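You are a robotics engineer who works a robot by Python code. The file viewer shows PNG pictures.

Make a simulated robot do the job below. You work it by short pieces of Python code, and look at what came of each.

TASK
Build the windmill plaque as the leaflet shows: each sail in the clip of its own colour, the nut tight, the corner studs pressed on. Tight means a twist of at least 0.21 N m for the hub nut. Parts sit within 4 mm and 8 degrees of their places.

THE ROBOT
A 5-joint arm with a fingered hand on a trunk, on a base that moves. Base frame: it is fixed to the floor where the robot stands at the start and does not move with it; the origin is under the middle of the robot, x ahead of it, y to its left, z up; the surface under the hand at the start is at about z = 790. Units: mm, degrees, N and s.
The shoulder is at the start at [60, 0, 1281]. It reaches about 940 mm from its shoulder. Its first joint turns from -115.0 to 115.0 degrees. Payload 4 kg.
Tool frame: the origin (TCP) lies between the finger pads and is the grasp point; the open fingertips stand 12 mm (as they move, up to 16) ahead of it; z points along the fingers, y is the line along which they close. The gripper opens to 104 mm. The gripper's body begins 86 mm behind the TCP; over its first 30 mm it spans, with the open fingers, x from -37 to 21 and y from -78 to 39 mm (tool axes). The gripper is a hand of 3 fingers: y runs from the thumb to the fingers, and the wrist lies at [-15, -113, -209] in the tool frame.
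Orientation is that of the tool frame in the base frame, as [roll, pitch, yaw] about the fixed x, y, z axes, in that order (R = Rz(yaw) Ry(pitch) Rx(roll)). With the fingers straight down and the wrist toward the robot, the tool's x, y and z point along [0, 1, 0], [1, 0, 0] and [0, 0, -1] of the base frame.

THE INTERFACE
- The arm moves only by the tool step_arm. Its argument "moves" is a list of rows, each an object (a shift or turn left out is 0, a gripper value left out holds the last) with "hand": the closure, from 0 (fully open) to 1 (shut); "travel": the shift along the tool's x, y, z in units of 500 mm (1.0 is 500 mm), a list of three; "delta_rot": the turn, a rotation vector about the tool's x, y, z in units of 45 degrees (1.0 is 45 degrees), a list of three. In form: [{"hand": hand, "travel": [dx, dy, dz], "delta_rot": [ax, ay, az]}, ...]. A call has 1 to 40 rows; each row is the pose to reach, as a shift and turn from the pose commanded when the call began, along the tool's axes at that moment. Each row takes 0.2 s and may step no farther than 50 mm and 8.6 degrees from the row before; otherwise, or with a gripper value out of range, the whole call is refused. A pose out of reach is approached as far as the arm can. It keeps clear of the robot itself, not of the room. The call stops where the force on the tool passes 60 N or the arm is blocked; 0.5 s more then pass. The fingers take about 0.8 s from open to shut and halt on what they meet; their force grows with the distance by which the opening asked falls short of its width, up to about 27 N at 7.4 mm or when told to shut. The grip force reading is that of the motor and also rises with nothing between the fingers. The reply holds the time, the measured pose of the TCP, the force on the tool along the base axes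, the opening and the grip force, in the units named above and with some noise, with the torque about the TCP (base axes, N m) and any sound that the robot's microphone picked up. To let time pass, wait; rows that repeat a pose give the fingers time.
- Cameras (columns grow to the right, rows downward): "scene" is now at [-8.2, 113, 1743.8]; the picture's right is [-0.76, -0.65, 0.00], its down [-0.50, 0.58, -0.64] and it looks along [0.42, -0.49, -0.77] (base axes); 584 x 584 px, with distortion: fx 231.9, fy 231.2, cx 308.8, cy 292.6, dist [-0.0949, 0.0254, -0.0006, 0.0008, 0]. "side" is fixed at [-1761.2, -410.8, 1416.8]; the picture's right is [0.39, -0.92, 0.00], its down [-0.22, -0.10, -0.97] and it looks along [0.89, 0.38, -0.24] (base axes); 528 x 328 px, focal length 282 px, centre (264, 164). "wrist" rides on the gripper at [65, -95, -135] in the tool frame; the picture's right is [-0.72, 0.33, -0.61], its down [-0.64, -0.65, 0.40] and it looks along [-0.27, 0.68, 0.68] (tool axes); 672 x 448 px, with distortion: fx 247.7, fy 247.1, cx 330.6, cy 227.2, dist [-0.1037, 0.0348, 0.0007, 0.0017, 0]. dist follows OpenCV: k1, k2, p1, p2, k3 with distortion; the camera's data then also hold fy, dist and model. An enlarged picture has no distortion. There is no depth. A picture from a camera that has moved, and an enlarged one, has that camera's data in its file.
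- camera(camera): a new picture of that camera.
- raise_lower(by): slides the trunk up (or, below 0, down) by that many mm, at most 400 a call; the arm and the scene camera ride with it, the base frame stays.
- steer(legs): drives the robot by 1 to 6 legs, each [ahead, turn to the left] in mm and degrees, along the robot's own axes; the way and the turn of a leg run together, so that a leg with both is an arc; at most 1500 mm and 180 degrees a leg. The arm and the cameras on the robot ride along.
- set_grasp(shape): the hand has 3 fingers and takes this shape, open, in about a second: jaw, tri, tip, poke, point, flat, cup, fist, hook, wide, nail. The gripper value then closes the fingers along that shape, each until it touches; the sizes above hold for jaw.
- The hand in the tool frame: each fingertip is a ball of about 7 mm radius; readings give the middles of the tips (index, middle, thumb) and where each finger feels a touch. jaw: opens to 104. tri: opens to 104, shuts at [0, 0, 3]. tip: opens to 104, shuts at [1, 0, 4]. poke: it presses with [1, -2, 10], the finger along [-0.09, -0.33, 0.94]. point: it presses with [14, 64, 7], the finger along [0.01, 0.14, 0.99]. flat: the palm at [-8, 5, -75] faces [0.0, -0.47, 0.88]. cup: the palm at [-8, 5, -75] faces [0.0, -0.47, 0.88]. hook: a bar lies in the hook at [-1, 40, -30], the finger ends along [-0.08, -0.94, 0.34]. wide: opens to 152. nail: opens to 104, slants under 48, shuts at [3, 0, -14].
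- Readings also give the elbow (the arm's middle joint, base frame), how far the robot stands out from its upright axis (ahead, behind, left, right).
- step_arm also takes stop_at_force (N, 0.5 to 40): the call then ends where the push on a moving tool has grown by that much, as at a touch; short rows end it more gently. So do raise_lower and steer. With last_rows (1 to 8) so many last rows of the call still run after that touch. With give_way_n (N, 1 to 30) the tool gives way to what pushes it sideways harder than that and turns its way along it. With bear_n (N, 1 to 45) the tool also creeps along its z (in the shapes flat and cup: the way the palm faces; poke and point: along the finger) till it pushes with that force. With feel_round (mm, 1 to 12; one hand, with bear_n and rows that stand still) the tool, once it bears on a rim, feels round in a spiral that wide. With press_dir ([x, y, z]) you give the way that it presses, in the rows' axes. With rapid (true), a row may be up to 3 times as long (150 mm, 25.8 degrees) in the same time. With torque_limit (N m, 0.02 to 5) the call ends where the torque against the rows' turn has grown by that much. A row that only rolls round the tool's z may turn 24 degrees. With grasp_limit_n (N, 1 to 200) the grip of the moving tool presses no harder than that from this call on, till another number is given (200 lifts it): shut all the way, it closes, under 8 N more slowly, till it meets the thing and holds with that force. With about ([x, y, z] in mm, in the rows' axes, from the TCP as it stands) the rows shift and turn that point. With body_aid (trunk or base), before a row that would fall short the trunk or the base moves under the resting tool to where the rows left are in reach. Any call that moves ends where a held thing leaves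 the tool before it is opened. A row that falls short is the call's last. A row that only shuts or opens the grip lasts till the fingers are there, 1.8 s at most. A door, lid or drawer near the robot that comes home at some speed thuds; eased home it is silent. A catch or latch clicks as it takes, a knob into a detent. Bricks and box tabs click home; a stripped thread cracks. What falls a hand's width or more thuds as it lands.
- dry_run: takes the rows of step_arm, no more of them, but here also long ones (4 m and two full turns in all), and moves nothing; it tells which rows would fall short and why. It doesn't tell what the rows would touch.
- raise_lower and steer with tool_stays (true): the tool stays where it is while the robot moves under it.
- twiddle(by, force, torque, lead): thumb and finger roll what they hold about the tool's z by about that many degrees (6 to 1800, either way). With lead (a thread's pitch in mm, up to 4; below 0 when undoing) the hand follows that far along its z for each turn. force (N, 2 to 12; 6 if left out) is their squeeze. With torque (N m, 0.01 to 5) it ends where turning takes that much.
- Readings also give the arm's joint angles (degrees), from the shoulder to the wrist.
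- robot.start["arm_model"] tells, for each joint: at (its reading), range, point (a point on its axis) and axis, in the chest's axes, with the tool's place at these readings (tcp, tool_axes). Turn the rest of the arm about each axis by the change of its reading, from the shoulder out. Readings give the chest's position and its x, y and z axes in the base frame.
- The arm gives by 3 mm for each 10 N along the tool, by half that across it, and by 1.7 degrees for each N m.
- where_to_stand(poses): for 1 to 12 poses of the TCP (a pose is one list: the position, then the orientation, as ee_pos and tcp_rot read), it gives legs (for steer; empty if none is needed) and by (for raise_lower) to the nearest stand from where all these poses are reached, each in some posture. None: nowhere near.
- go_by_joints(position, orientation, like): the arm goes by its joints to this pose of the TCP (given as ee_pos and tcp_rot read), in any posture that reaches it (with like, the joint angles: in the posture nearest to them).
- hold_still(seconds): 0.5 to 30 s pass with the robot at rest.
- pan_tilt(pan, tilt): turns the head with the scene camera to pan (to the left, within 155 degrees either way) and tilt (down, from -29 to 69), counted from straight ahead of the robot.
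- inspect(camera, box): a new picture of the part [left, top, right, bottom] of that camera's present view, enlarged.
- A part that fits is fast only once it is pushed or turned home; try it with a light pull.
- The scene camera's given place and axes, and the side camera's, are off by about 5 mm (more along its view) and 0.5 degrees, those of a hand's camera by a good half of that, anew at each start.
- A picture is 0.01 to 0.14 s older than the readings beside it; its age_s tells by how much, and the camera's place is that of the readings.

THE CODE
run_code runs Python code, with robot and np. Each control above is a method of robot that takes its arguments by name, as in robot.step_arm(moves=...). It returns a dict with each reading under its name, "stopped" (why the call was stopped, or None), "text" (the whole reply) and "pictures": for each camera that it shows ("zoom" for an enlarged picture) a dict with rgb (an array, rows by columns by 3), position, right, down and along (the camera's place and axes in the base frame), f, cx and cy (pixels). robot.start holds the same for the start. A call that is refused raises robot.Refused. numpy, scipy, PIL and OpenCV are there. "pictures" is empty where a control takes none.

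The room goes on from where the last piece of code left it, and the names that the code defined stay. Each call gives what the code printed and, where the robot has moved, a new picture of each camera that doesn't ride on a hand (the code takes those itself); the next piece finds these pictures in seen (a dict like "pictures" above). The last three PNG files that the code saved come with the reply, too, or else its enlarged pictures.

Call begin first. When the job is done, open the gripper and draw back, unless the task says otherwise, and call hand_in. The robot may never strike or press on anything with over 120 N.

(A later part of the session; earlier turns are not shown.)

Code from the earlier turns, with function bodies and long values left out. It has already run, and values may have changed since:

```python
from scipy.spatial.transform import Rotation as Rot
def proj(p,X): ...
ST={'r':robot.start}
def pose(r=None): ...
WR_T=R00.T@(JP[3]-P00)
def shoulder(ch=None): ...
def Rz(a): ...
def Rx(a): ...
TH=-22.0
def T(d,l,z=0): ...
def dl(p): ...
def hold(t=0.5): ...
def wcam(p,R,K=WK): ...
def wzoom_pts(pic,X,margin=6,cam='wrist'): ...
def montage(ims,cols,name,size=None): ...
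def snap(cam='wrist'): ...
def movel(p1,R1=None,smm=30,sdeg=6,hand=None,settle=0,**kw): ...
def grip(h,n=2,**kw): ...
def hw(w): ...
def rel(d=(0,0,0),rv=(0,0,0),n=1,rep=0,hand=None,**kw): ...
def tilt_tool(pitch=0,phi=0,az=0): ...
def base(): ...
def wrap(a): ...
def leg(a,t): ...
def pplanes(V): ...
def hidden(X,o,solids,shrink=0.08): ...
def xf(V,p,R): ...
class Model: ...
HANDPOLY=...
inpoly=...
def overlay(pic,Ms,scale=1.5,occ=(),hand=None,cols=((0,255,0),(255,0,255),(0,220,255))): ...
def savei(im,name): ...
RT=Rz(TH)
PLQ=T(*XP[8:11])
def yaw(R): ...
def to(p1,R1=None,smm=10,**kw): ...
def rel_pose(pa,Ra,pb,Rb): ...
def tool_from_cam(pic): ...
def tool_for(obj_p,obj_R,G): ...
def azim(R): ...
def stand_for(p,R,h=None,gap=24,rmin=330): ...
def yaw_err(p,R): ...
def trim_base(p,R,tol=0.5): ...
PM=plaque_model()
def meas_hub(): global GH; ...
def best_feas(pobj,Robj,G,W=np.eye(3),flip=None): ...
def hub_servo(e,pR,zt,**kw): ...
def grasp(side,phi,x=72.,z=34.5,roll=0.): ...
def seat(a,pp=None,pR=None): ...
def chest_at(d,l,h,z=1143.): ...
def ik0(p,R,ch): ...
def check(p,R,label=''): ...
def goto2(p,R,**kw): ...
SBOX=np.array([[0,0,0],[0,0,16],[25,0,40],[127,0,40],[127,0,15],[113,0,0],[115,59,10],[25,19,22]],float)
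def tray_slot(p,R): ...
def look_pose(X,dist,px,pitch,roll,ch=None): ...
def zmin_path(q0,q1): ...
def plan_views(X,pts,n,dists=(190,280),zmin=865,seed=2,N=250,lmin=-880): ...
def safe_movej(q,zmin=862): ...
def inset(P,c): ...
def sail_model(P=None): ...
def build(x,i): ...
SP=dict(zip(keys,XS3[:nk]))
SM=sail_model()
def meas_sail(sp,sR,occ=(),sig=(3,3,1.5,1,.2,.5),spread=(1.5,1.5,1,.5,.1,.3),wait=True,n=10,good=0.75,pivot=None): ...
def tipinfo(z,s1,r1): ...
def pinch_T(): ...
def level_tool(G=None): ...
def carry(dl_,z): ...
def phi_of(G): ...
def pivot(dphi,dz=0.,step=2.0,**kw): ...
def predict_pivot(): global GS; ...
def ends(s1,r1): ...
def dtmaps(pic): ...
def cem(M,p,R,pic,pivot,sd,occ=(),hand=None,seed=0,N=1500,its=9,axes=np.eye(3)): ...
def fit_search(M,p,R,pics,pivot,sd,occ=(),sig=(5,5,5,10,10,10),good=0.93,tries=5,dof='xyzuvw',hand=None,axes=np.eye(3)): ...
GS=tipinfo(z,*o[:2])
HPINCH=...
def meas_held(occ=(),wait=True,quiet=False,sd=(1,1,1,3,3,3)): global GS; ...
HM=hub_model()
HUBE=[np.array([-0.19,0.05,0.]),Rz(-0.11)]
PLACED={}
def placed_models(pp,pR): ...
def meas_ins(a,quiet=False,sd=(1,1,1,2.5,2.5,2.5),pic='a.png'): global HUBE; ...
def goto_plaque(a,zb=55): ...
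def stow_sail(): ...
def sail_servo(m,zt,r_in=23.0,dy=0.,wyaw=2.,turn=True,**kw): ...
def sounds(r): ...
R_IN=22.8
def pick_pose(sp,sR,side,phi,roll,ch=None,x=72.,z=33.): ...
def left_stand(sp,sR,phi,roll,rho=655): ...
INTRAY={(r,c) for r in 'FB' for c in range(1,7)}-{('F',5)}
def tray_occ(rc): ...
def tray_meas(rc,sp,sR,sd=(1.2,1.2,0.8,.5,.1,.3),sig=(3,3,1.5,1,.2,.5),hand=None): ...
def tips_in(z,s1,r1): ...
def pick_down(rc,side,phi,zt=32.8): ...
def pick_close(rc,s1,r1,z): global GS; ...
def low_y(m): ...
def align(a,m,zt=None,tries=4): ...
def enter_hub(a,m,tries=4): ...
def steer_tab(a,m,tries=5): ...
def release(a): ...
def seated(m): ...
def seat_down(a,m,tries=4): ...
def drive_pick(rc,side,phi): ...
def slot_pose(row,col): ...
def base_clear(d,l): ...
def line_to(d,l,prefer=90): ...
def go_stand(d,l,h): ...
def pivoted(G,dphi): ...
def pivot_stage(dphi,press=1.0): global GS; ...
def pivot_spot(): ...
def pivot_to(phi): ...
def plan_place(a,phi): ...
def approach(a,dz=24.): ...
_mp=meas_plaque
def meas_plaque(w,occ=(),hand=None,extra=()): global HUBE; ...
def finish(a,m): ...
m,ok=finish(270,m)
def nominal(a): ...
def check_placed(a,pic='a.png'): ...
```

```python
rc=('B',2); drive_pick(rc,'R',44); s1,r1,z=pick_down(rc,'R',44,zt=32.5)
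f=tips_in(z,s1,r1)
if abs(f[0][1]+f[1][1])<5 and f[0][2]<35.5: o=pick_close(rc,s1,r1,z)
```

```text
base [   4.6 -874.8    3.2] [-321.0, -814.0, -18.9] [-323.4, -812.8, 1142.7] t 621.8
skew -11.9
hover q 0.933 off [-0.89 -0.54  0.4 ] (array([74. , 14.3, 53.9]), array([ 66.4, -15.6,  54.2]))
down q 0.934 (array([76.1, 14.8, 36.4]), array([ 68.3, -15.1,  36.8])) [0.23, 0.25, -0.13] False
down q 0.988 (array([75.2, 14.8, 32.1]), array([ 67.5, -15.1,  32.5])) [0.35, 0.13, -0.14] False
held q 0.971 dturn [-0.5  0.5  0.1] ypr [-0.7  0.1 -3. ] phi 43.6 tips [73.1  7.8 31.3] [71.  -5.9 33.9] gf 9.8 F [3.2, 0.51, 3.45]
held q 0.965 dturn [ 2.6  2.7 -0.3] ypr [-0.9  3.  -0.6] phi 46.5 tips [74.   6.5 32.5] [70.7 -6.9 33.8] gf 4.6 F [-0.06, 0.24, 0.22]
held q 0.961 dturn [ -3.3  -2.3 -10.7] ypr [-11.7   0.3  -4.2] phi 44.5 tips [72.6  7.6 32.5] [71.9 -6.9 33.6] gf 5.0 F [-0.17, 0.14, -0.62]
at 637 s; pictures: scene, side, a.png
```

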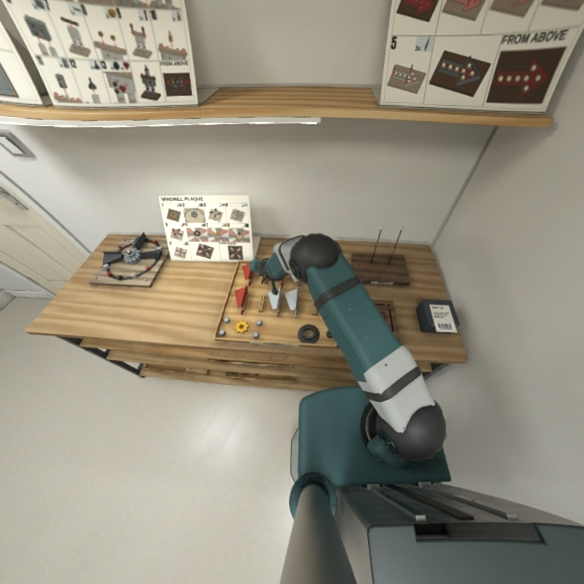

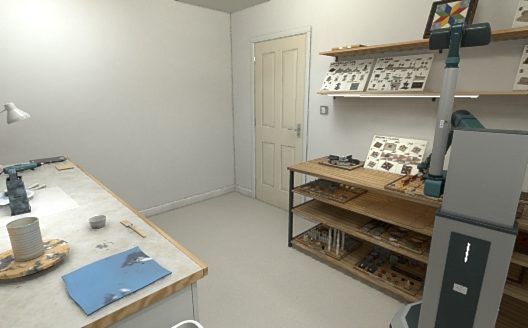

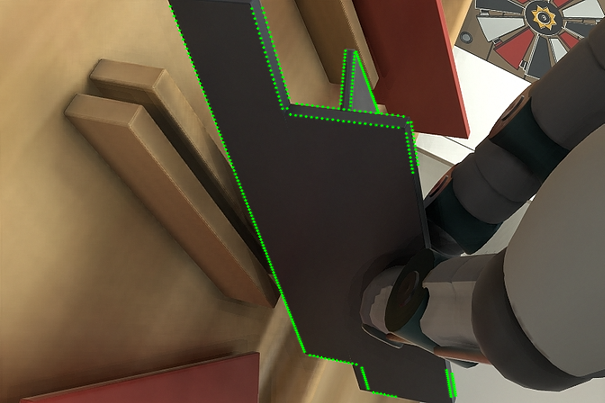

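```python
rel((0,0,50),n=4); stow_sail(); o=meas_held(); st=plan_place(180,-20); go_stand(*st[:3]); print(pivot_spot()); o=pivot_to(-21.5)
pt,Rt,st=goto_plaque(180); print(yaw_err(pt,Rt))
```

```text
held q 0.954 dturn [-0.6  0.1  0. ] ypr [-44.8   0.   -0.7] phi 44.6 tips [72.1  7.5 32.7] [71.3 -6.3 33.7] gf 4.5 F [0.13, -0.17, -0.24]
plan 180 -20 stand [417. 815. -72. 442.] az -72
base [417.7 817.2 -71.5] [691.3, 599.2, -93.3] [693.4, 601.2, 1143.3] t 673.5
(470, 230)
held q 0.962 dturn [-3.3  0.2 -0.8] ypr [-133.3    0.2   -3.3] phi 44.9 tips [70.1  7.2 34.1] [70.6 -5.8 32.7] gf 4.5 F [-0.11, 0.21, -0.33]
held q 0.962 dturn [ 0.  -0.  -0.1] ypr [-134.4   -0.2    0.1] phi 44.9 tips [70.   7.1 34.2] [70.5 -5.9 32.7] gf 5.0 F [-0.25, -0.28, -0.06]
held q 0.966 dturn [-1.   0.4 -1.7] ypr [-141.8    0.4   -1.1] phi 34.2 tips [70.9  6.6 32.5] [70.8 -6.3 32.6] gf 4.4 F [0.0, 0.01, 1.07]
held q 0.961 dturn [-0.2  0.2  1.4] ypr [-148.8    0.3   -0.2] phi 23.0 tips [70.9  6.6 33.3] [70.4 -7.1 32.8] gf 5.1 F [-0.16, -0.14, 1.15]
held q 0.921 dturn [-1.6  0.7 -1.7] ypr [-160.3    0.5   -1.7] phi 11.9 tips [70.7  5.9 32.9] [70.3 -5.6 31.9] gf 10.3 F [-0.6, -0.29, 2.17]
held q 0.871 dturn [3.9 0.3 1.1] ypr [-170.7    0.3    3.7] phi 0.5 tips [69.2  5.8 32.8] [70.9 -5.3 32.3] gf 4.4 F [-0.12, 0.1, 1.52]
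held q 0.947 dturn [-2.6  0.3 -1.6] ypr [174.5   0.4  -2.8] phi -11.4 tips [70.5  5.2 32.8] [69.7 -6.2 32.3] gf 6.8 F [-0.22, 0.27, 2.23]
held q 0.962 dturn [-7.7 -0.5  2.1] ypr [165.9  -0.4  -7.8] phi -24.2 tips [70.   6.9 33.3] [70.5 -6.  31.4] gf 4.6 F [0.01, -0.21, 1.58]
held q 0.943 dturn [-0.2  3.9 -0.1] ypr [165.3   3.5  -8. ] phi -20.3 tips [69.9  6.2 34.1] [70.6 -6.8 32.3] gf 4.3 F [-0.21, -0.23, -0.17]
stand [490. 816. -78. 384.] az -78
-6.336932000376692
at 706 s; pictures: scene, side, a.png
```

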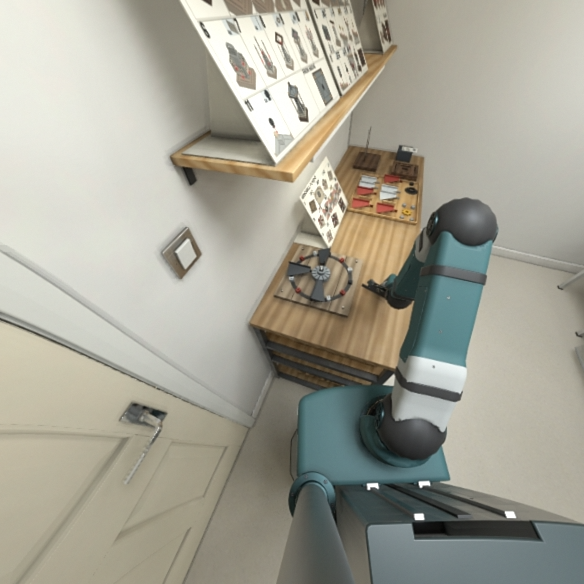

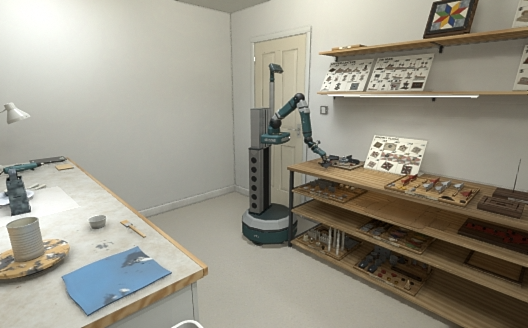

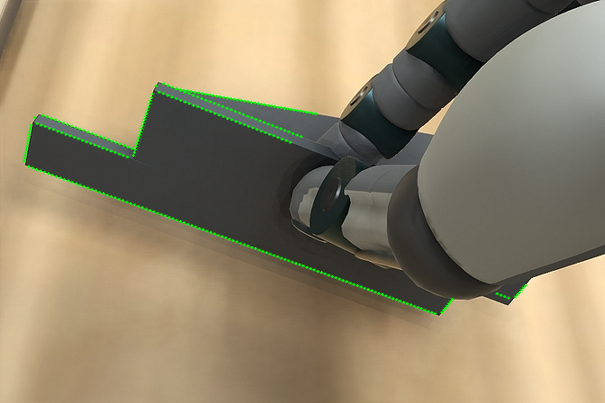

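```python
from scipy.optimize import brentq
def phi_for(a):
    f=lambda d:yaw_err(*tool_for(*seat(a),pivoted(GS,d))); p0=phi_of(GS)
    return p0+brentq(f,-55-p0,55-p0)
def pivot_for(a,tol=2.5):
    for k in range(3):
        e=yaw_err(*tool_for(*seat(a),GS)); print('yaw err',round(e,1))
        if abs(e)<tol: break
        ph=phi_for(a); pivot_to(ph+np.sign(ph-phi_of(GS))*1.5)
pivot_for(180); approach(180); m=meas_ins(180)
```

```text
yaw err -6.3
held q 0.934 dturn [0.  0.3 0.1] ypr [167.7   0.4   0.2] phi -20.0 tips [69.9  6.3 34. ] [70.5 -6.6 32.2] gf 4.5 F [-0.01, -0.02, 0.05]
held q 0.921 dturn [ 3.3 -0.6 -1.1] ypr [166.6  -0.4   3. ] phi -20.6 tips [70.8  5.5 32.9] [70.4 -7.9 32. ] gf 4.5 F [-0.11, 0.2, 0.32]
held q 0.995 dturn [-1.4 -0.3  1.3] ypr [162.8  -0.4  -1.3] phi -26.4 tips [69.7  7.1 32.6] [70.1 -5.5 30.2] gf 10.3 F [-0.79, -0.19, 2.46]
held q 0.98 dturn [-1.8 -0.2 -1.9] ypr [156.9  -0.3  -1.5] phi -33.7 tips [69.9  6.8 32.5] [69.7 -3.9 30.7] gf 10.1 F [-0.4, -0.09, 3.67]
held q 0.977 dturn [ 0.6  3.9 -4.1] ypr [152.7   3.5  -1.1] phi -30.5 tips [70.   6.5 33.9] [70.5 -6.8 32. ] gf 4.4 F [0.38, 0.21, -0.26]
yaw err 6.4
held q 0.981 dturn [ 1.2 -0.7  1.2] ypr [153.9  -1.1   1.2] phi -30.9 tips [70.1  6.4 33.7] [69.9 -7.2 32.1] gf 4.4 F [0.05, 0.34, -0.38]
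held q 0.906 dturn [ 0.2 -0.   0.2] ypr [153.    0.1   0.2] phi -30.8 tips [70.1  6.4 33.6] [69.8 -7.2 32.1] gf 4.7 F [0.23, 0.23, -0.33]
held q 0.946 dturn [3.9 0.6 1.7] ypr [164.7   0.4   3.9] phi -17.0 tips [70.   6.8 33.3] [69.7 -6.8 32.5] gf 4.7 F [-0.04, 0.06, 0.09]
held q 0.949 dturn [-0.6 -5.4  0.3] ypr [164.8  -5.2   3.3] phi -22.4 tips [70.1  6.8 33.5] [69.6 -6.8 32.6] gf 5.0 F [0.28, -0.25, 0.0]
yaw err -1.1
turn left over [-0.  -0.5  0.5]
stub [26.85  0.26 32.75] rim y 0.55 tab [139.35   1.35  31.12] ypr [ 0.7  0.8 -0.5] | q 0.968 pl 1083/1484 hub 208/211 hub [-0.23  0.05] -0.32 | tipz 33.4 32.5 F [-0.35, -0.13, -0.3]
at 742 s; pictures: scene, side, a.png
```

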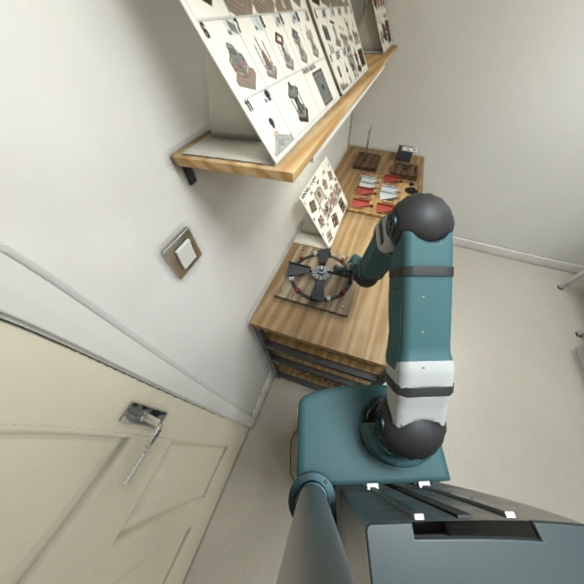

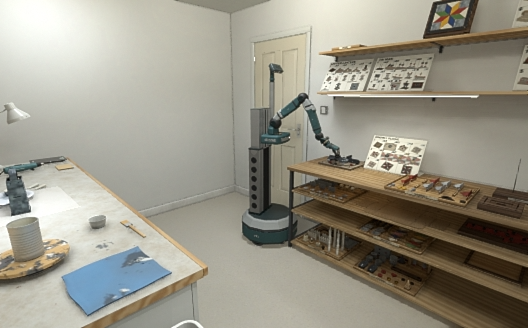

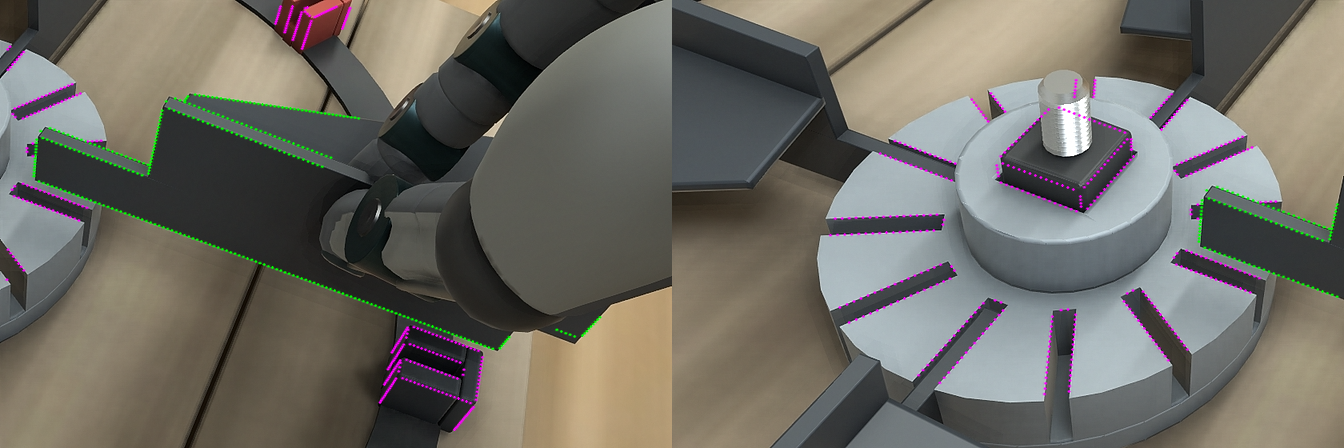

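```python
m=align(180,m); m,ok=finish(180,m)
```

```text
stub [23.19 -0.14 28.95] rim y 0.15 tab [135.68   0.87  25.84] ypr [0.7 1.6 0.3] | q 0.926 pl 1120/1502 hub 229/230 hub [-0.26  0.17] -0.31 | tipz 33.4 32.5 F [-0.15, 0.15, -0.33]
stub [22.73 -0.22 20.82] rim y 0.03 tab [135.26   0.45  17.84] ypr [0.5 1.5 0.3] | q 0.975 pl 1125/1483 hub 240/241 hub [-0.29  0.25] -0.31 | tipz 33.4 32.5 F [0.37, -0.41, 0.19]
stub [21.61 -0.3   8.73] rim y -0.11 tab [134.19  -0.04   8.09] ypr [ 0.3  0.3 -0.7] | q 0.918 pl 1100/1442 hub 244/246 hub [-0.3  0.3] -0.3 | tipz 32.7 32.6 F [0.39, -1.11, 2.0]
placed 180 stub [21.59 -1.02  9.39] tab [133.86  -0.22   7.81] ypr [ 0.4  0.8 -2.7] q 0.942 plaque [747.11 212.81 809.11] -0.72
at 753 s; pictures: scene, side, a.png
```

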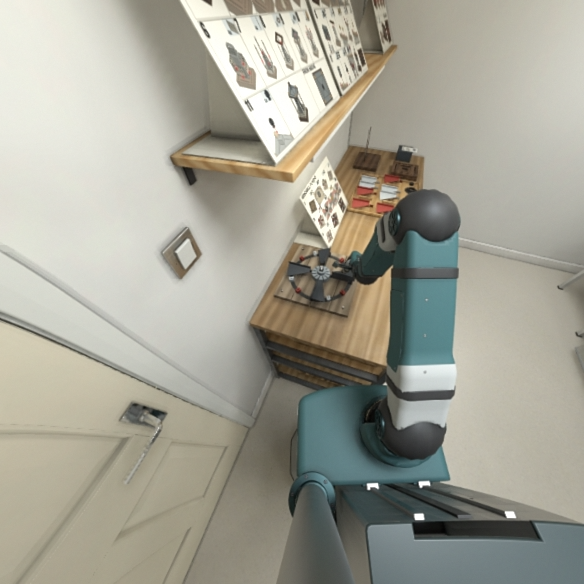

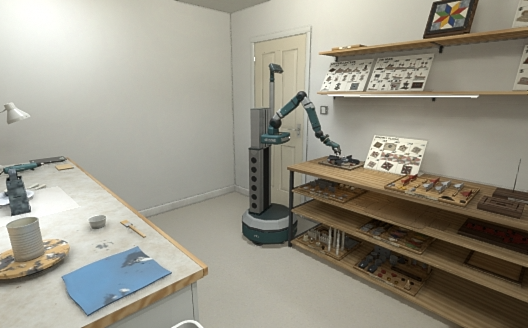

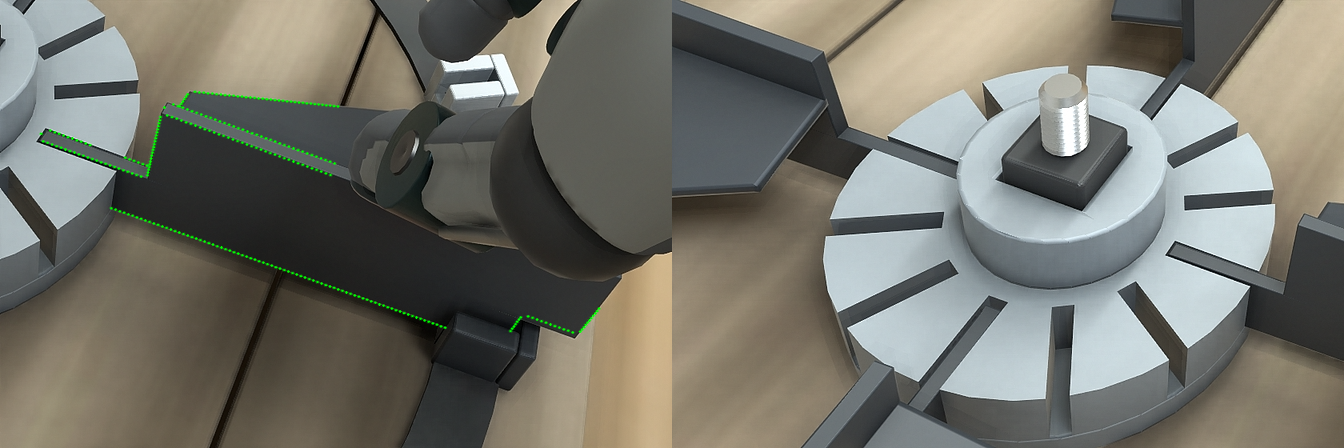

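```python
def pick(rc,side,phi):
    drive_pick(rc,side,phi); s1,r1,z=pick_down(rc,side,phi,zt=32.2 if side=='L' else 32.5)
    f=tips_in(z,s1,r1); assert abs(f[0][1]+f[1][1])<6 and max(f[0][2],f[1][2])<36,f
    o=pick_close(rc,s1,r1,z); f=(np.array(ST['r']['fingertips'])-GS[0])@GS[1]
    assert o[2]['q']>0.7 and max(f[0][2],f[2][2])<38.3
    return o
o=pick(('B',5),'L',38)
```

```text
base [   3.  -129.9   -3.6] [-45.2, -122.0, -25.7] [-45.9, -121.6, 1143.4] t 780.9
skew 5.1
hover q 0.987 off [-0.86  0.87  0.16] (array([ 75.2, -18.4,  52.1]), array([71.5, 11.2, 54.7]))
down q 0.986 (array([ 72.8, -15.3,  36.7]), array([69.1, 14.4, 39.3])) [-0.43, 0.14, 0.11] False
down q 0.989 (array([ 74. , -14.1,  30.5]), array([70.3, 15.6, 33.1])) [0.28, -0.03, -0.07] False
held q 0.991 dturn [-0.5 -0.   0. ] ypr [-0.8 -0.2 -3.1] phi 37.8 tips [74.  -6.5 31.5] [73.5  6.4 34.4] gf 9.9 F [-0.03, -0.29, 2.46]
held q 1.0 dturn [ 0.2 -2.5 -0.1] ypr [-0.6 -2.8 -3. ] phi 35.3 tips [74.9 -6.6 32.9] [72.6  7.1 34.6] gf 4.6 F [0.12, 1.32, -0.49]
held q 0.907 dturn [ 1.4  2.  10.3] ypr [ 9.7 -0.2 -1.8] phi 37.9 tips [73.4 -6.1 33.5] [72.7  8.  35. ] gf 4.8 F [-0.07, -0.26, -0.13]
at 796 s; pictures: scene, side, a.png
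```

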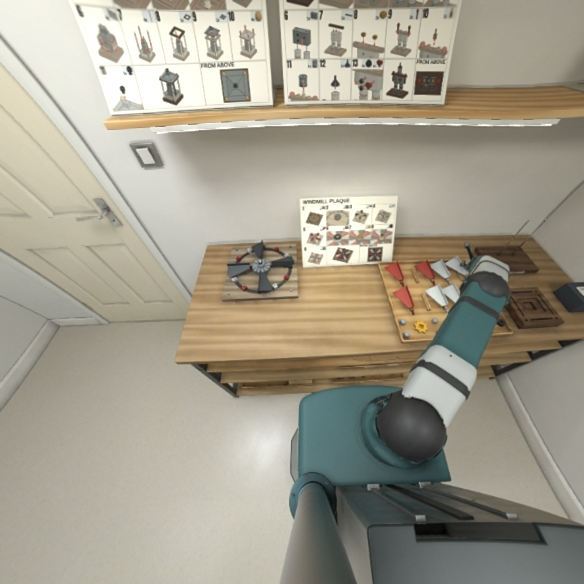

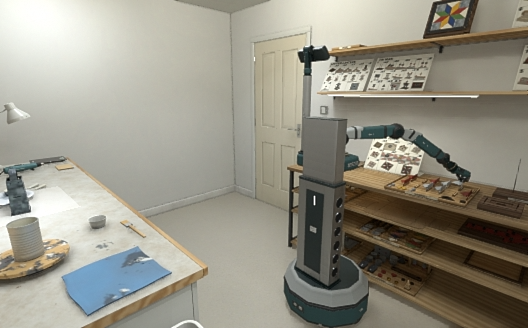

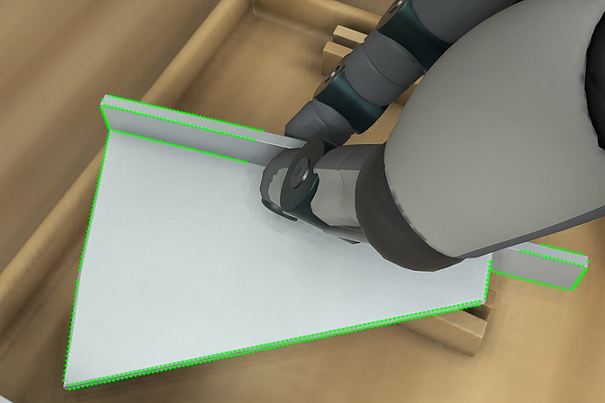

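```python
def hover(a,retrim=2):
    for k in range(retrim+1):
        approach(a); m=meas_ins(a); e=yaw_err(*tool_for(*seat(a),GS)); print('yaw err at hover',round(e,1))
        if abs(e)<3.2 or k==retrim: return m
        rel((0,0,60),n=5); stow_sail(); meas_held(quiet=True); refit_base(a)
def refit_base(a):
    pt,Rt=tool_for(*seat(a),GS); e=yaw_err(pt,Rt); rho=np.linalg.norm((pt+Rt@WR_T-shoulder())[:2])
    d,l,h=base(); off=np.radians(h+TH-azim(Rt)); sn=np.sin(off)-np.radians(e)*rho/60
    near=np.clip([d,l],[312,-1270],[940,505])-np.array([d,l]); n=np.degrees(np.arctan2(near[1],near[0]))
    if abs(sn)<0.75 and abs(wrap(azim(Rt)-TH+np.degrees(np.arcsin(sn))-n))<38 and rho<675: trim_base(pt,Rt,tol=0.8)
    else:
        st=stand_for(pt,Rt); print('new stand',np.round(st)); go_stand(*st[:3]); meas_held(quiet=True); trim_base(*tool_for(*seat(a),GS),tol=1.0)
def bring(a,phi=None):
    rel((0,0,50),n=4); stow_sail(); o=meas_held(); st=plan_place(a,phi_of(GS) if phi is None else phi); assert st[3]<672
    go_stand(*st[:3]); o=meas_held()
    if phi is not None:
        ph=phi_for(a); pivot_to(ph+np.sign(ph-phi_of(GS))*1.5)
        if abs(yaw_err(*tool_for(*seat(a),GS)))>2.0: stow_sail(); meas_held(quiet=True); refit_base(a)
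    else: refit_base(a)
    return hover(a)
m=bring(30); m=align(30,m)
```

```text
held q 0.883 dturn [ 3.   1.8 -3.7] ypr [46.4  1.7  3. ] phi 39.7 tips [72.7 -6.1 34.2] [71.5  7.3 34.8] gf 4.4 F [0.03, 0.29, -0.15]
plan 30 39.70827836911089 stand [ 13. 533. -21. 620.] az -21
base [ 13.6 523.3 -20.4] [207.1, 479.8, -42.5] [208.6, 480.1, 1142.6] t 820.2
held q 0.949 dturn [-1.4 -0.6  0.1] ypr [29.6  1.2  1.8] phi 39.1 tips [72.4 -5.6 33.7] [71.8  7.3 35.2] gf 5.1 F [0.11, -0.18, -0.01]
yaw err -0.3
turn left over [ 1.1 -1.   1.5]
stub [25.92 -0.85 33.05] rim y -0.33 tab [138.02   2.28  35.95] ypr [ 1.5 -1.5  1.9] | q 0.931 pl 462/540 hub 151/151 hub [-0.2   0.16] -0.22 | tipz 34.0 36.6 F [-0.06, -0.03, -0.2]
yaw err at hover -3.2
trim -3.76 18.0
trim -2.44 18.0
trim -1.26 13.3
yaw err -0.56
turn left over [ 0.3 -0.3  0.5]
stub [22.78 -2.   33.53] rim y -1.80 tab [134.97  -0.9   33.97] ypr [ 0.5 -0.2  1. ] | q 0.938 pl 496/584 hub 161/164 hub [-0.16  0.11] -0.17 | tipz 34.0 36.4 F [0.16, -0.01, 0.13]
yaw err at hover -1.3
stub [23.13 -0.05 27.51] rim y 0.15 tab [135.2    0.87  30.42] ypr [ 0.4 -1.5  0.2] | q 0.934 pl 429/500 hub 132/133 hub [-0.25  0.1 ] -0.26 | tipz 34.0 36.3 F [-0.13, -0.02, 0.05]
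at 846 s; pictures: scene, side, a.png
```

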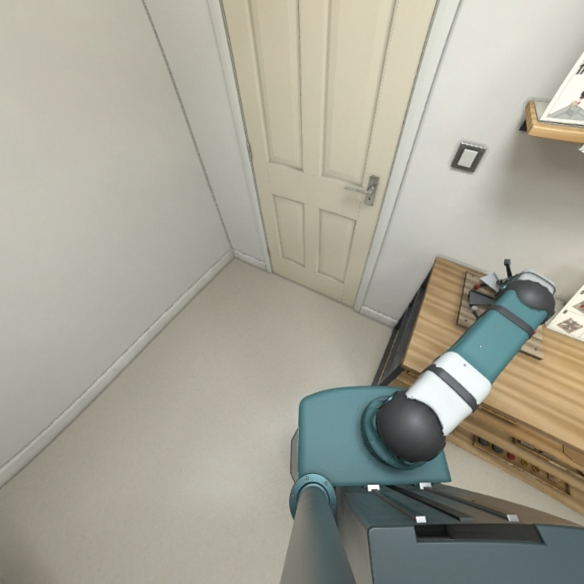

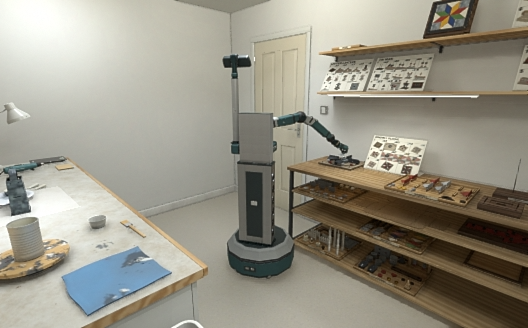

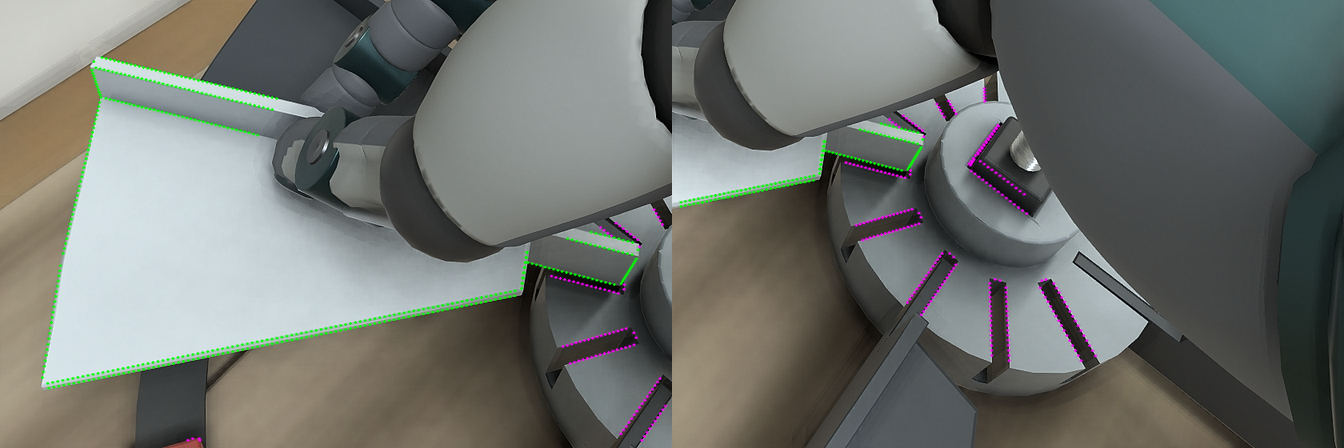

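```python
m,ok=finish(30,m)
```

```text
stub [23.11  0.15 21.34] rim y 0.47 tab [135.15   1.82  23.98] ypr [ 0.8 -1.3 -0.3] | q 0.908 pl 414/476 hub 128/129 hub [-0.27  0.09] -0.27 | tipz 33.7 36.1 F [0.23, -0.49, -0.44]
stub [22.01  0.23 18.69] rim y 0.45 tab [134.11   1.31  19.14] ypr [ 0.5 -0.2  0.3] | q 0.833 pl 409/460 hub 122/123 hub [-0.25  0.08] -0.25 | tipz 33.5 35.0 F [-0.11, 0.08, -0.42]
stub [23.46 -0.05 17.12] rim y -0.14 tab [135.53  -1.05  19.15] ypr [-0.6 -1.  -0.1] | q 0.805 pl 372/434 hub 108/111 hub [-0.26  0.07] -0.26 | tipz 33.9 35.5 F [0.23, -0.3, -0.25]
stub [22.5   0.29 17.46] rim y 0.35 tab [134.61   0.39  19.8 ] ypr [-0.  -1.2 -0.4] | q 0.831 pl 374/428 hub 110/114 hub [-0.22  0.09] -0.21 | tipz 33.9 35.5 F [-0.22, 0.01, -0.54]
stub [22.52  0.12  9.13] rim y 0.24 tab [134.66   0.78   9.06] ypr [ 0.3  0.  -0.2] | q 0.802 pl 320/364 hub 81/81 hub [-0.2   0.06] -0.15 | tipz 33.2 34.9 F [0.61, 0.37, 1.51]
stub [22.56  0.07  9.05] rim y 0.17 tab [134.71   0.58   9.05] ypr [ 0.2  0.  -0.4] | q 0.81 pl 321/360 hub 79/79 hub [-0.18  0.04] -0.1 | tipz 33.1 34.7 F [-0.5, 0.99, 4.33]
stub [22.61 -0.15  9.14] rim y -0.02 tab [134.77   0.63   9.15] ypr [ 0.4 -0.  -1.8] | q 0.839 pl 326/366 hub 83/83 hub [-0.15  0.04] -0.06 | tipz 33.2 35.4 F [0.18, -0.36, 2.92]
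stub [22.58 -0.28  9.18] rim y -0.13 tab [134.74   0.67   9.16] ypr [ 0.4  0.  -2.3] | q 0.839 pl 289/330 hub 78/78 hub [-0.16  0.05] -0.08 | tipz 32.5 35.5 F [0.26, -0.09, 1.75]
NOT SEATED
at 861 s; pictures: scene, side, a.png
```

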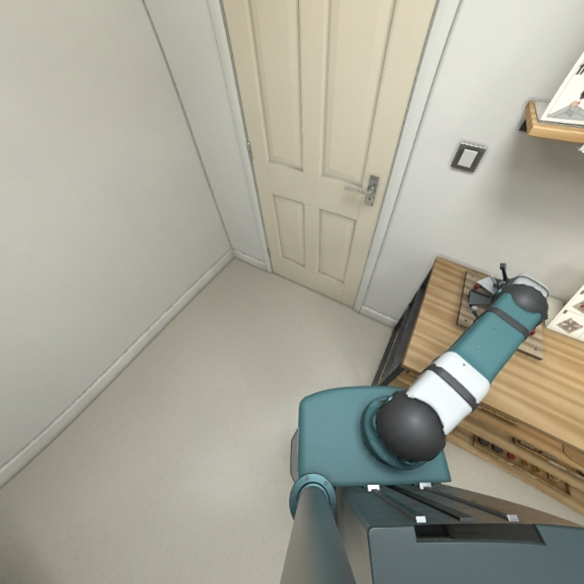

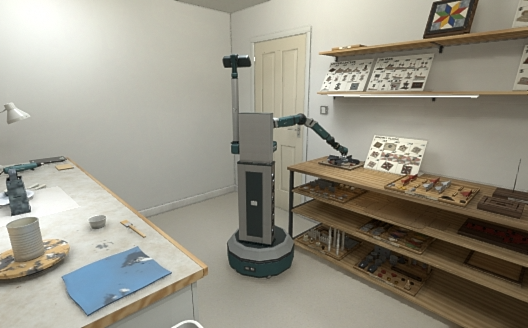

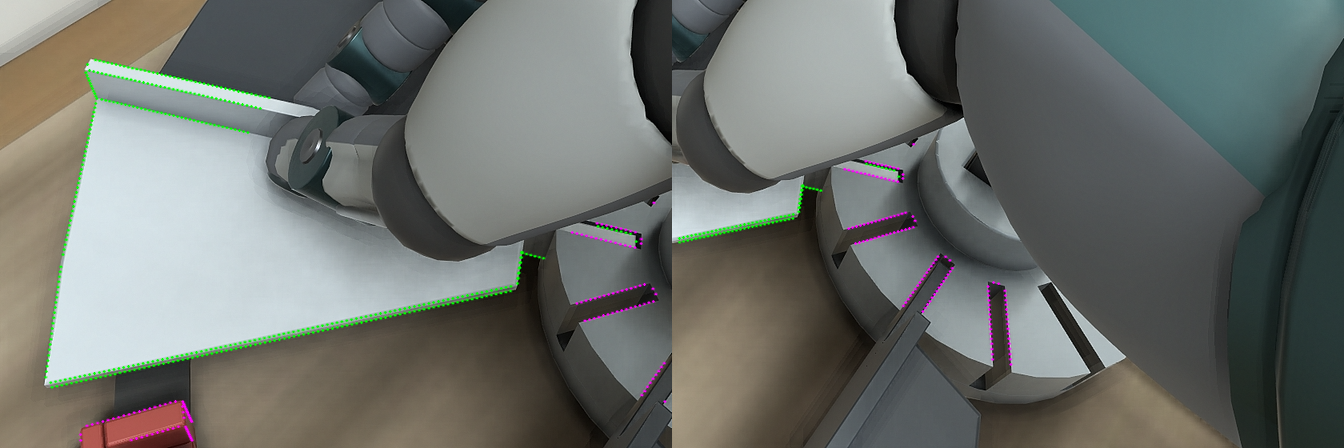

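```python
def seated(m): return (m['stub'][2]+m['tab'][2])/2<9.7 and m['stub'][2]<10.8 and m['tab'][2]<11
rel((0,0,0.7)); release(30)
```

```text
placed 30 stub [22.76 -0.45  8.5 ] tab [135.03   0.61   9.17] ypr [ 0.5 -0.3 -2.4] q 0.814 plaque [747.53 212.98 809.08] -0.58
at 866 s; pictures: scene, side, a.png
```

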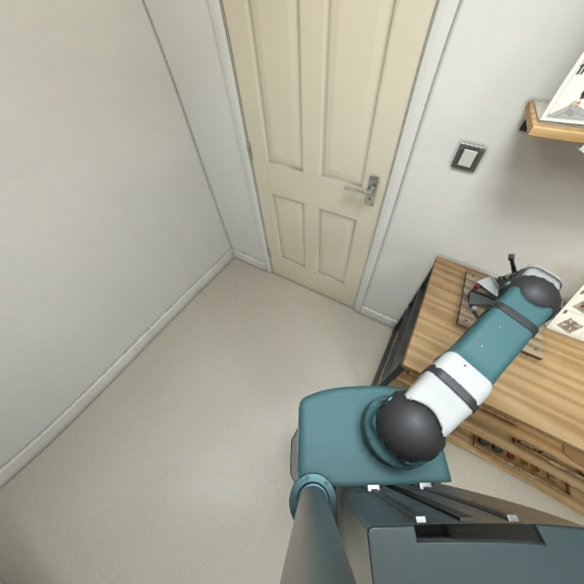

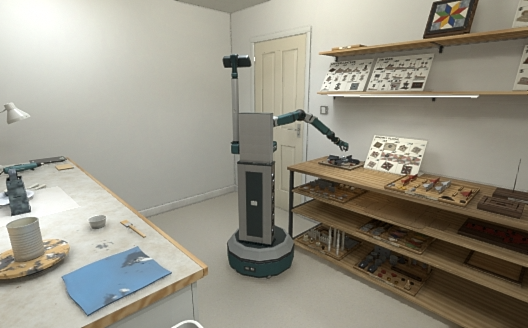

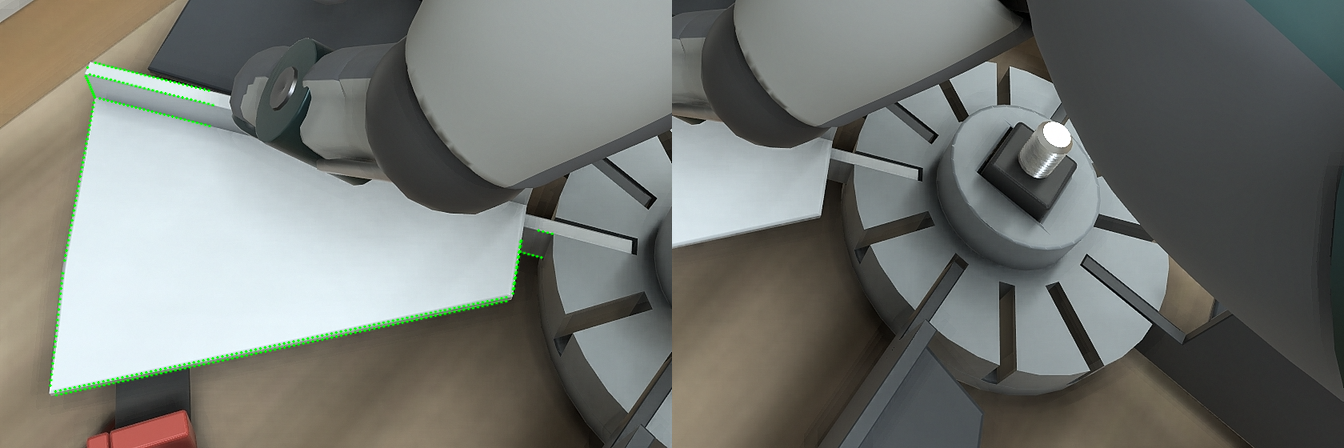

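```python
def trim_base(p,R,tol=0.5):
    tot=0
    for k in range(3):
        e=yaw_err(p,R)
        if abs(e)<tol: break
        w=p+R@WR_T; s=shoulder(); rho=np.linalg.norm((w-s)[:2]); lat=-np.radians(e)*rho
        d,l,h=base(); a=np.radians(h+TH-azim(R)); sn=np.clip(np.sin(a)+lat/60,-0.8,0.8)
        t=np.clip(np.degrees(np.arcsin(sn)-a),-25,25)
        near=np.clip([d,l],[312,-1270],[940,505])-np.array([d,l]); n=np.degrees(np.arctan2(near[1],near[0]))
        t=np.clip(wrap(h+t-n),-42,42)-wrap(h-n); print('trim',round(e,2),round(t,1))
        if abs(t)<1: break
        leg(0,t)
    print('yaw err',round(yaw_err(p,R),2))
o=pick(('B',4),'L',38)
for phi in (10,0,-10,-20,-30):
    G=grasp('L',phi); X=xf(np.array([[0,0,0],[0,0,15],[17,0,0],[25,0,38.]]),*G); c=wcam(np.zeros(3),np.eye(3)); u=proj(c,X)
    print(phi,u.round().tolist(),inpoly(u,HPINCH),hidden(X,c['position'],SM.at(*G).solids))
```

```text
base [  2.7 -67.3  -6.2] [-24.7, -66.6, -27.9] [-22.7, -63.4, 1142.4] t 885.1
skew 5.8
hover q 0.955 off [ 0.19 -0.09 -0.04] (array([ 74. , -14.3,  50.7]), array([70.1, 16.2, 54.9]))
down q 0.979 (array([ 73.3, -16.1,  35. ]), array([69.4, 14.4, 39.1])) [-0.27, 0.05, 0.19] False
down q 0.969 (array([ 73.7, -16.2,  29.3]), array([69.8, 14.3, 33.5])) [0.42, 0.1, 0.0] False
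held q 0.952 dturn [-0.3  0.3  0.5] ypr [-0.2 -0.2 -3. ] phi 38.3 tips [75.5 -1.3 40.2] [70.5  2.9 36. ] gf 9.6 F [0.9, -1.77, 5.29]
held q 0.919 dturn [-0.5  3.5  0.1] ypr [-0.2  3.4 -3.5] phi 41.8 tips [75.5  0.5 44.2] [70.6  2.  37. ] gf 9.6 F [-0.43, -1.23, -0.37]
held q 0.88 dturn [ 0.8 -3.8 -0.3] ypr [-0.3 -0.2 -2.8] phi 37.9 tips [79.4 -2.9 57.9] [73.  -0.5 52.3] gf 9.2 F [0.27, 0.49, 0.27]
Traceback (most recent call last):
  File "code91", line 15, in <module>
    o=pick(('B',4),'L',38)
  File "code87", line 6, in pick
    assert o[2]['q']>0.7 and max(f[0][2],f[2][2])<38.3
           ^^^^^^^^^^^^^^^^^^^^^^^^^^^^^^^^^^^^^^^^^^^
AssertionError
at 903 s; pictures: scene, side, a.png
```

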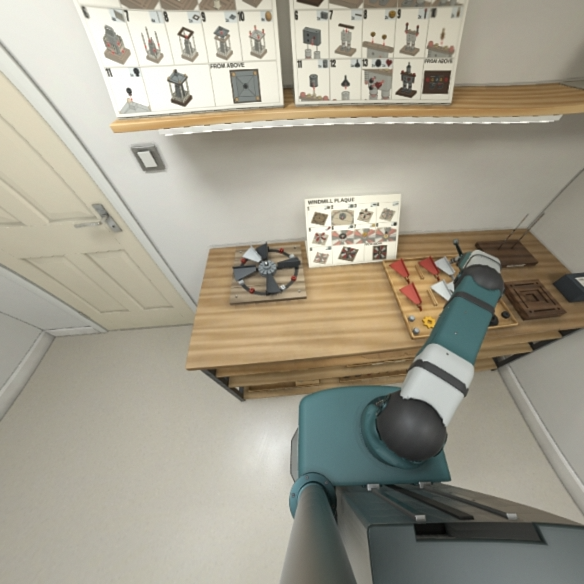

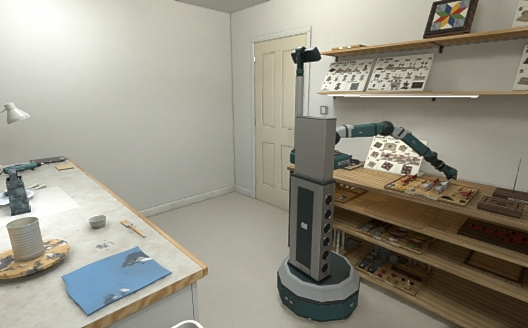

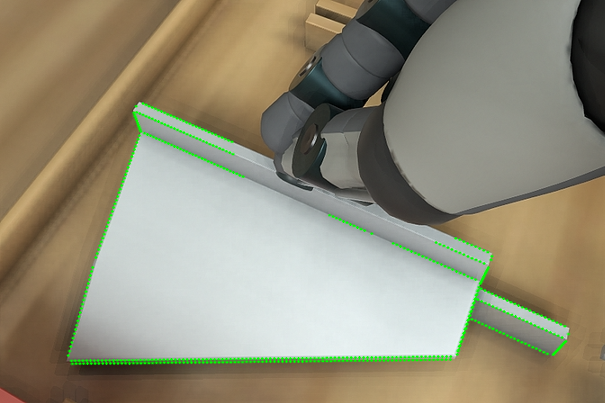

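```python
def tipz(): f=(np.array(ST['r']['fingertips'])-GS[0])@GS[1]; return f[0],f[2]
def pick_close(rc,s1,r1,z):
    global GS
    GS=rel_pose(*tool_from_cam(z),s1,r1); occ=tray_occ(rc)
    r=grip(1.0,n=4,grasp_limit_n=10); o=meas_held(occ); a,b=tipz()
    if max(a[2],b[2])>36.8 or abs(a[1]-b[1])<7 or ST['r']['gripper_force']<3: print('bad pinch'); return None
    rel((0,0,7),n=4); o=meas_held(occ); a,b=tipz()
    if max(a[2],b[2])>37.8: print('slipping'); rel((0,0,-7),n=4,stop_at_force=3); return None
    rel((0,0,16),n=5); o=meas_held(occ,sd=(1,1,1,4,4,5)); INTRAY.discard(rc)
    savei(overlay(o[3],SM.at(*o[:2]),0.9,occ,HPINCH),'a.png'); return o
def pick_here(rc,side,phi):
    for k in range(3):
        s1,r1,z=pick_down(rc,side,phi,zt=32.3 if side=='L' else 32.5)
        f=tips_in(z,s1,r1); assert abs(f[0][1]+f[1][1])<6 and max(f[0][2],f[1][2])<36,f
        o=pick_close(rc,s1,r1,z)
        if o is not None: break
        grip(hw(16),n=3); rel((0,0,25),n=3)
    assert o is not None and o[2]['q']>0.7 and max(t[2] for t in tipz())<38.3
    return o
def pick(rc,side,phi): drive_pick(rc,side,phi); return pick_here(rc,side,phi)
INTRAY.add(('B',4)); grip(hw(16),n=3); o=pick_here(('B',4),'L',38)
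for phi in (10,0,-10,-20,-30):
    G=grasp('L',phi); X=xf(np.array([[0,0,0],[0,0,15],[17,0,0],[25,0,38.]]),*G); c=wcam(np.zeros(3),np.eye(3)); u=proj(c,X)
    print(phi,u.round().tolist(),inpoly(u,HPINCH))
```

```text
skew 5.9
hover q 0.95 off [-7.49  2.64 -0.14] (array([ 81.5, -19.4,  51.4]), array([77.6, 11.6, 54.9]))
down q 0.972 (array([ 73.6, -15.3,  35.5]), array([69.8, 15.7, 39. ])) [-0.02, 0.01, -0.18] False
down q 0.968 (array([ 72.7, -15.4,  32.5]), array([68.8, 15.6, 35.9])) [0.42, 0.24, 0.05] False
held q 0.979 dturn [-0.1 -0.2  0.1] ypr [-0.3 -0.3 -2.8] phi 37.2 tips [74.3 -7.1 32.3] [72.   5.8 34.2] gf 4.5 F [0.26, 1.14, 1.28]
held q 0.964 dturn [ 0.4 -1.7 -0.1] ypr [-0.2 -1.9 -2.3] phi 35.6 tips [74.4 -7.  32.5] [72.2  5.9 34.4] gf 4.6 F [0.2, 0.24, -0.48]
held q 0.711 dturn [-3.5 -0.1 11. ] ypr [10.8 -1.3 -6.2] phi 36.5 tips [73.8 -7.1 31.9] [72.9  6.6 34.2] gf 4.2 F [-0.45, 0.34, -0.11]
POOR FIT
10 [[370.0, 333.0], [381.0, 329.0], [355.0, 323.0], [374.0, 307.0]] [False False False  True]
0 [[356.0, 332.0], [368.0, 330.0], [343.0, 322.0], [368.0, 309.0]] [False False False  True]
-10 [[342.0, 329.0], [355.0, 329.0], [331.0, 319.0], [360.0, 311.0]] [False False False  True]
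-20 [[328.0, 326.0], [342.0, 327.0], [319.0, 316.0], [352.0, 312.0]] [False False False  True]
-30 [[314.0, 321.0], [328.0, 323.0], [308.0, 311.0], [343.0, 312.0]] [False False False False]
at 918 s; pictures: scene, side, a.png
```

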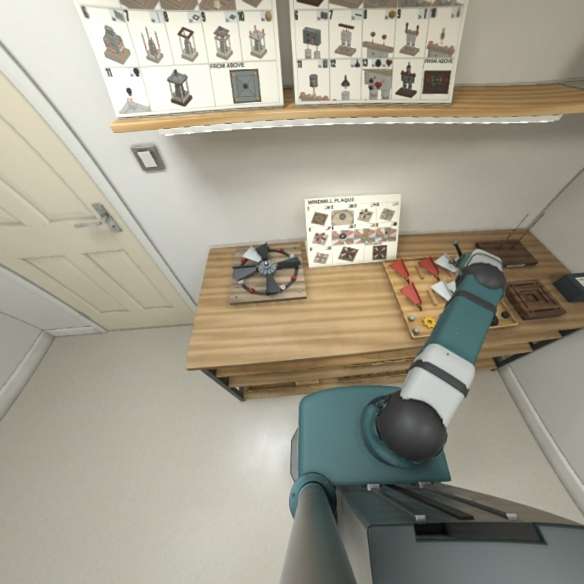

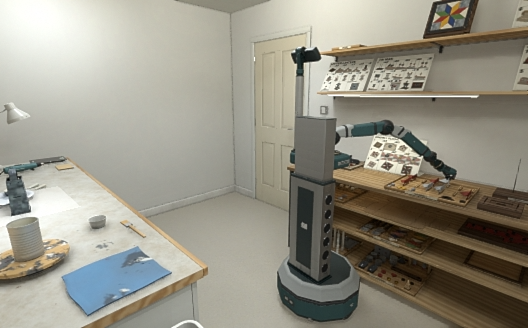

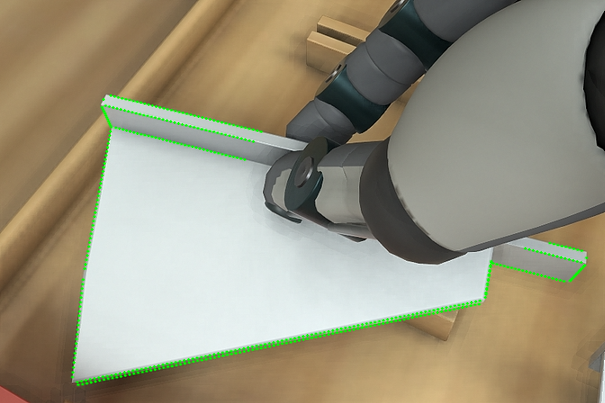

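```python
SM_FULL=SM; WHITE=False
def sail_for(cam_in_sail):
    if not WHITE: return SM_FULL
    N,D=pplanes(SM_FULL.solids[2]); vis=(N@cam_in_sail-D)>0; keep=np.ones(len(SM_FULL.segs),bool)
    for i in (1,2,3,4):
        if vis[2+i]: keep[24+i]=False
    return Model(SM_FULL.solids,SM_FULL.segs[keep])
def meas_held(occ=(),wait=True,quiet=False,sd=(1,1,1,3,3,3)):
    global GS
    if wait: hold()
    w=snap(); p,R=tool_from_cam(w); sp,sR=p+R@GS[0],R@GS[1]
    z=wzoom_pts(w,xf(SBOX,sp,sR),margin=10)
    s1,r1,info=fit_search(sail_for(sR.T@(w['position']-sp)),sp,sR,[z],p,sd,occ,hand=HPINCH,good=0.92)
    G=rel_pose(p,R,s1,r1); d=Rot.from_matrix(GS[1].T@G[1]).as_rotvec(degrees=True)
    if not quiet:
        r=ST['r']; f=(np.array(r['fingertips'])-G[0])@G[1]
        print('held q',info['q'],'dturn',d.round(1),'ypr',Rot.from_matrix(RT.T@r1).as_euler('ZYX',degrees=True).round(1),'phi',round(phi_of(G),1),'tips',f[0].round(1),f[2].round(1),'gf',r['gripper_force'],'F',r.get('mean force'))
    if info['q']>0.68: GS=G
    else: print('POOR FIT')
    return s1,r1,info,z,w
WHITE=True; print(len(SM.segs))
o=meas_held(sd=(1,1,1,4,4,6)); o=meas_held()
savei(overlay(o[3],sail_for(o[1].T@(o[4]['position']-o[0])).at(*o[:2]),1.3,(),HPINCH),'a.png')
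s1,r1,info,z=tray_meas(('B',3),*slot_pose('B',3)); print('B3 off',RT.T@(s1+r1@[72,0,33]-slot_pose('B',3)[0]-slot_pose('B',3)[1]@[72,0,33]),info['q'])
```

```text
33
held q 0.974 dturn [-2.7  2.1  9.4] ypr [ 9.   0.8 -5.1] phi 38.6 tips [72.8 -6.8 32.7] [71.4  6.9 34.7] gf 4.7 F [0.4, -0.08, -0.3]
held q 0.974 dturn [-0. -0. -0.] ypr [ 9.   0.7 -5.2] phi 38.6 tips [72.8 -6.8 32.7] [71.4  6.9 34.7] gf 4.3 F [-0.35, -0.06, -0.41]
B3 off [0.01 2.4  0.49] 0.773
at 919 s; pictures: scene, side, a.png
```

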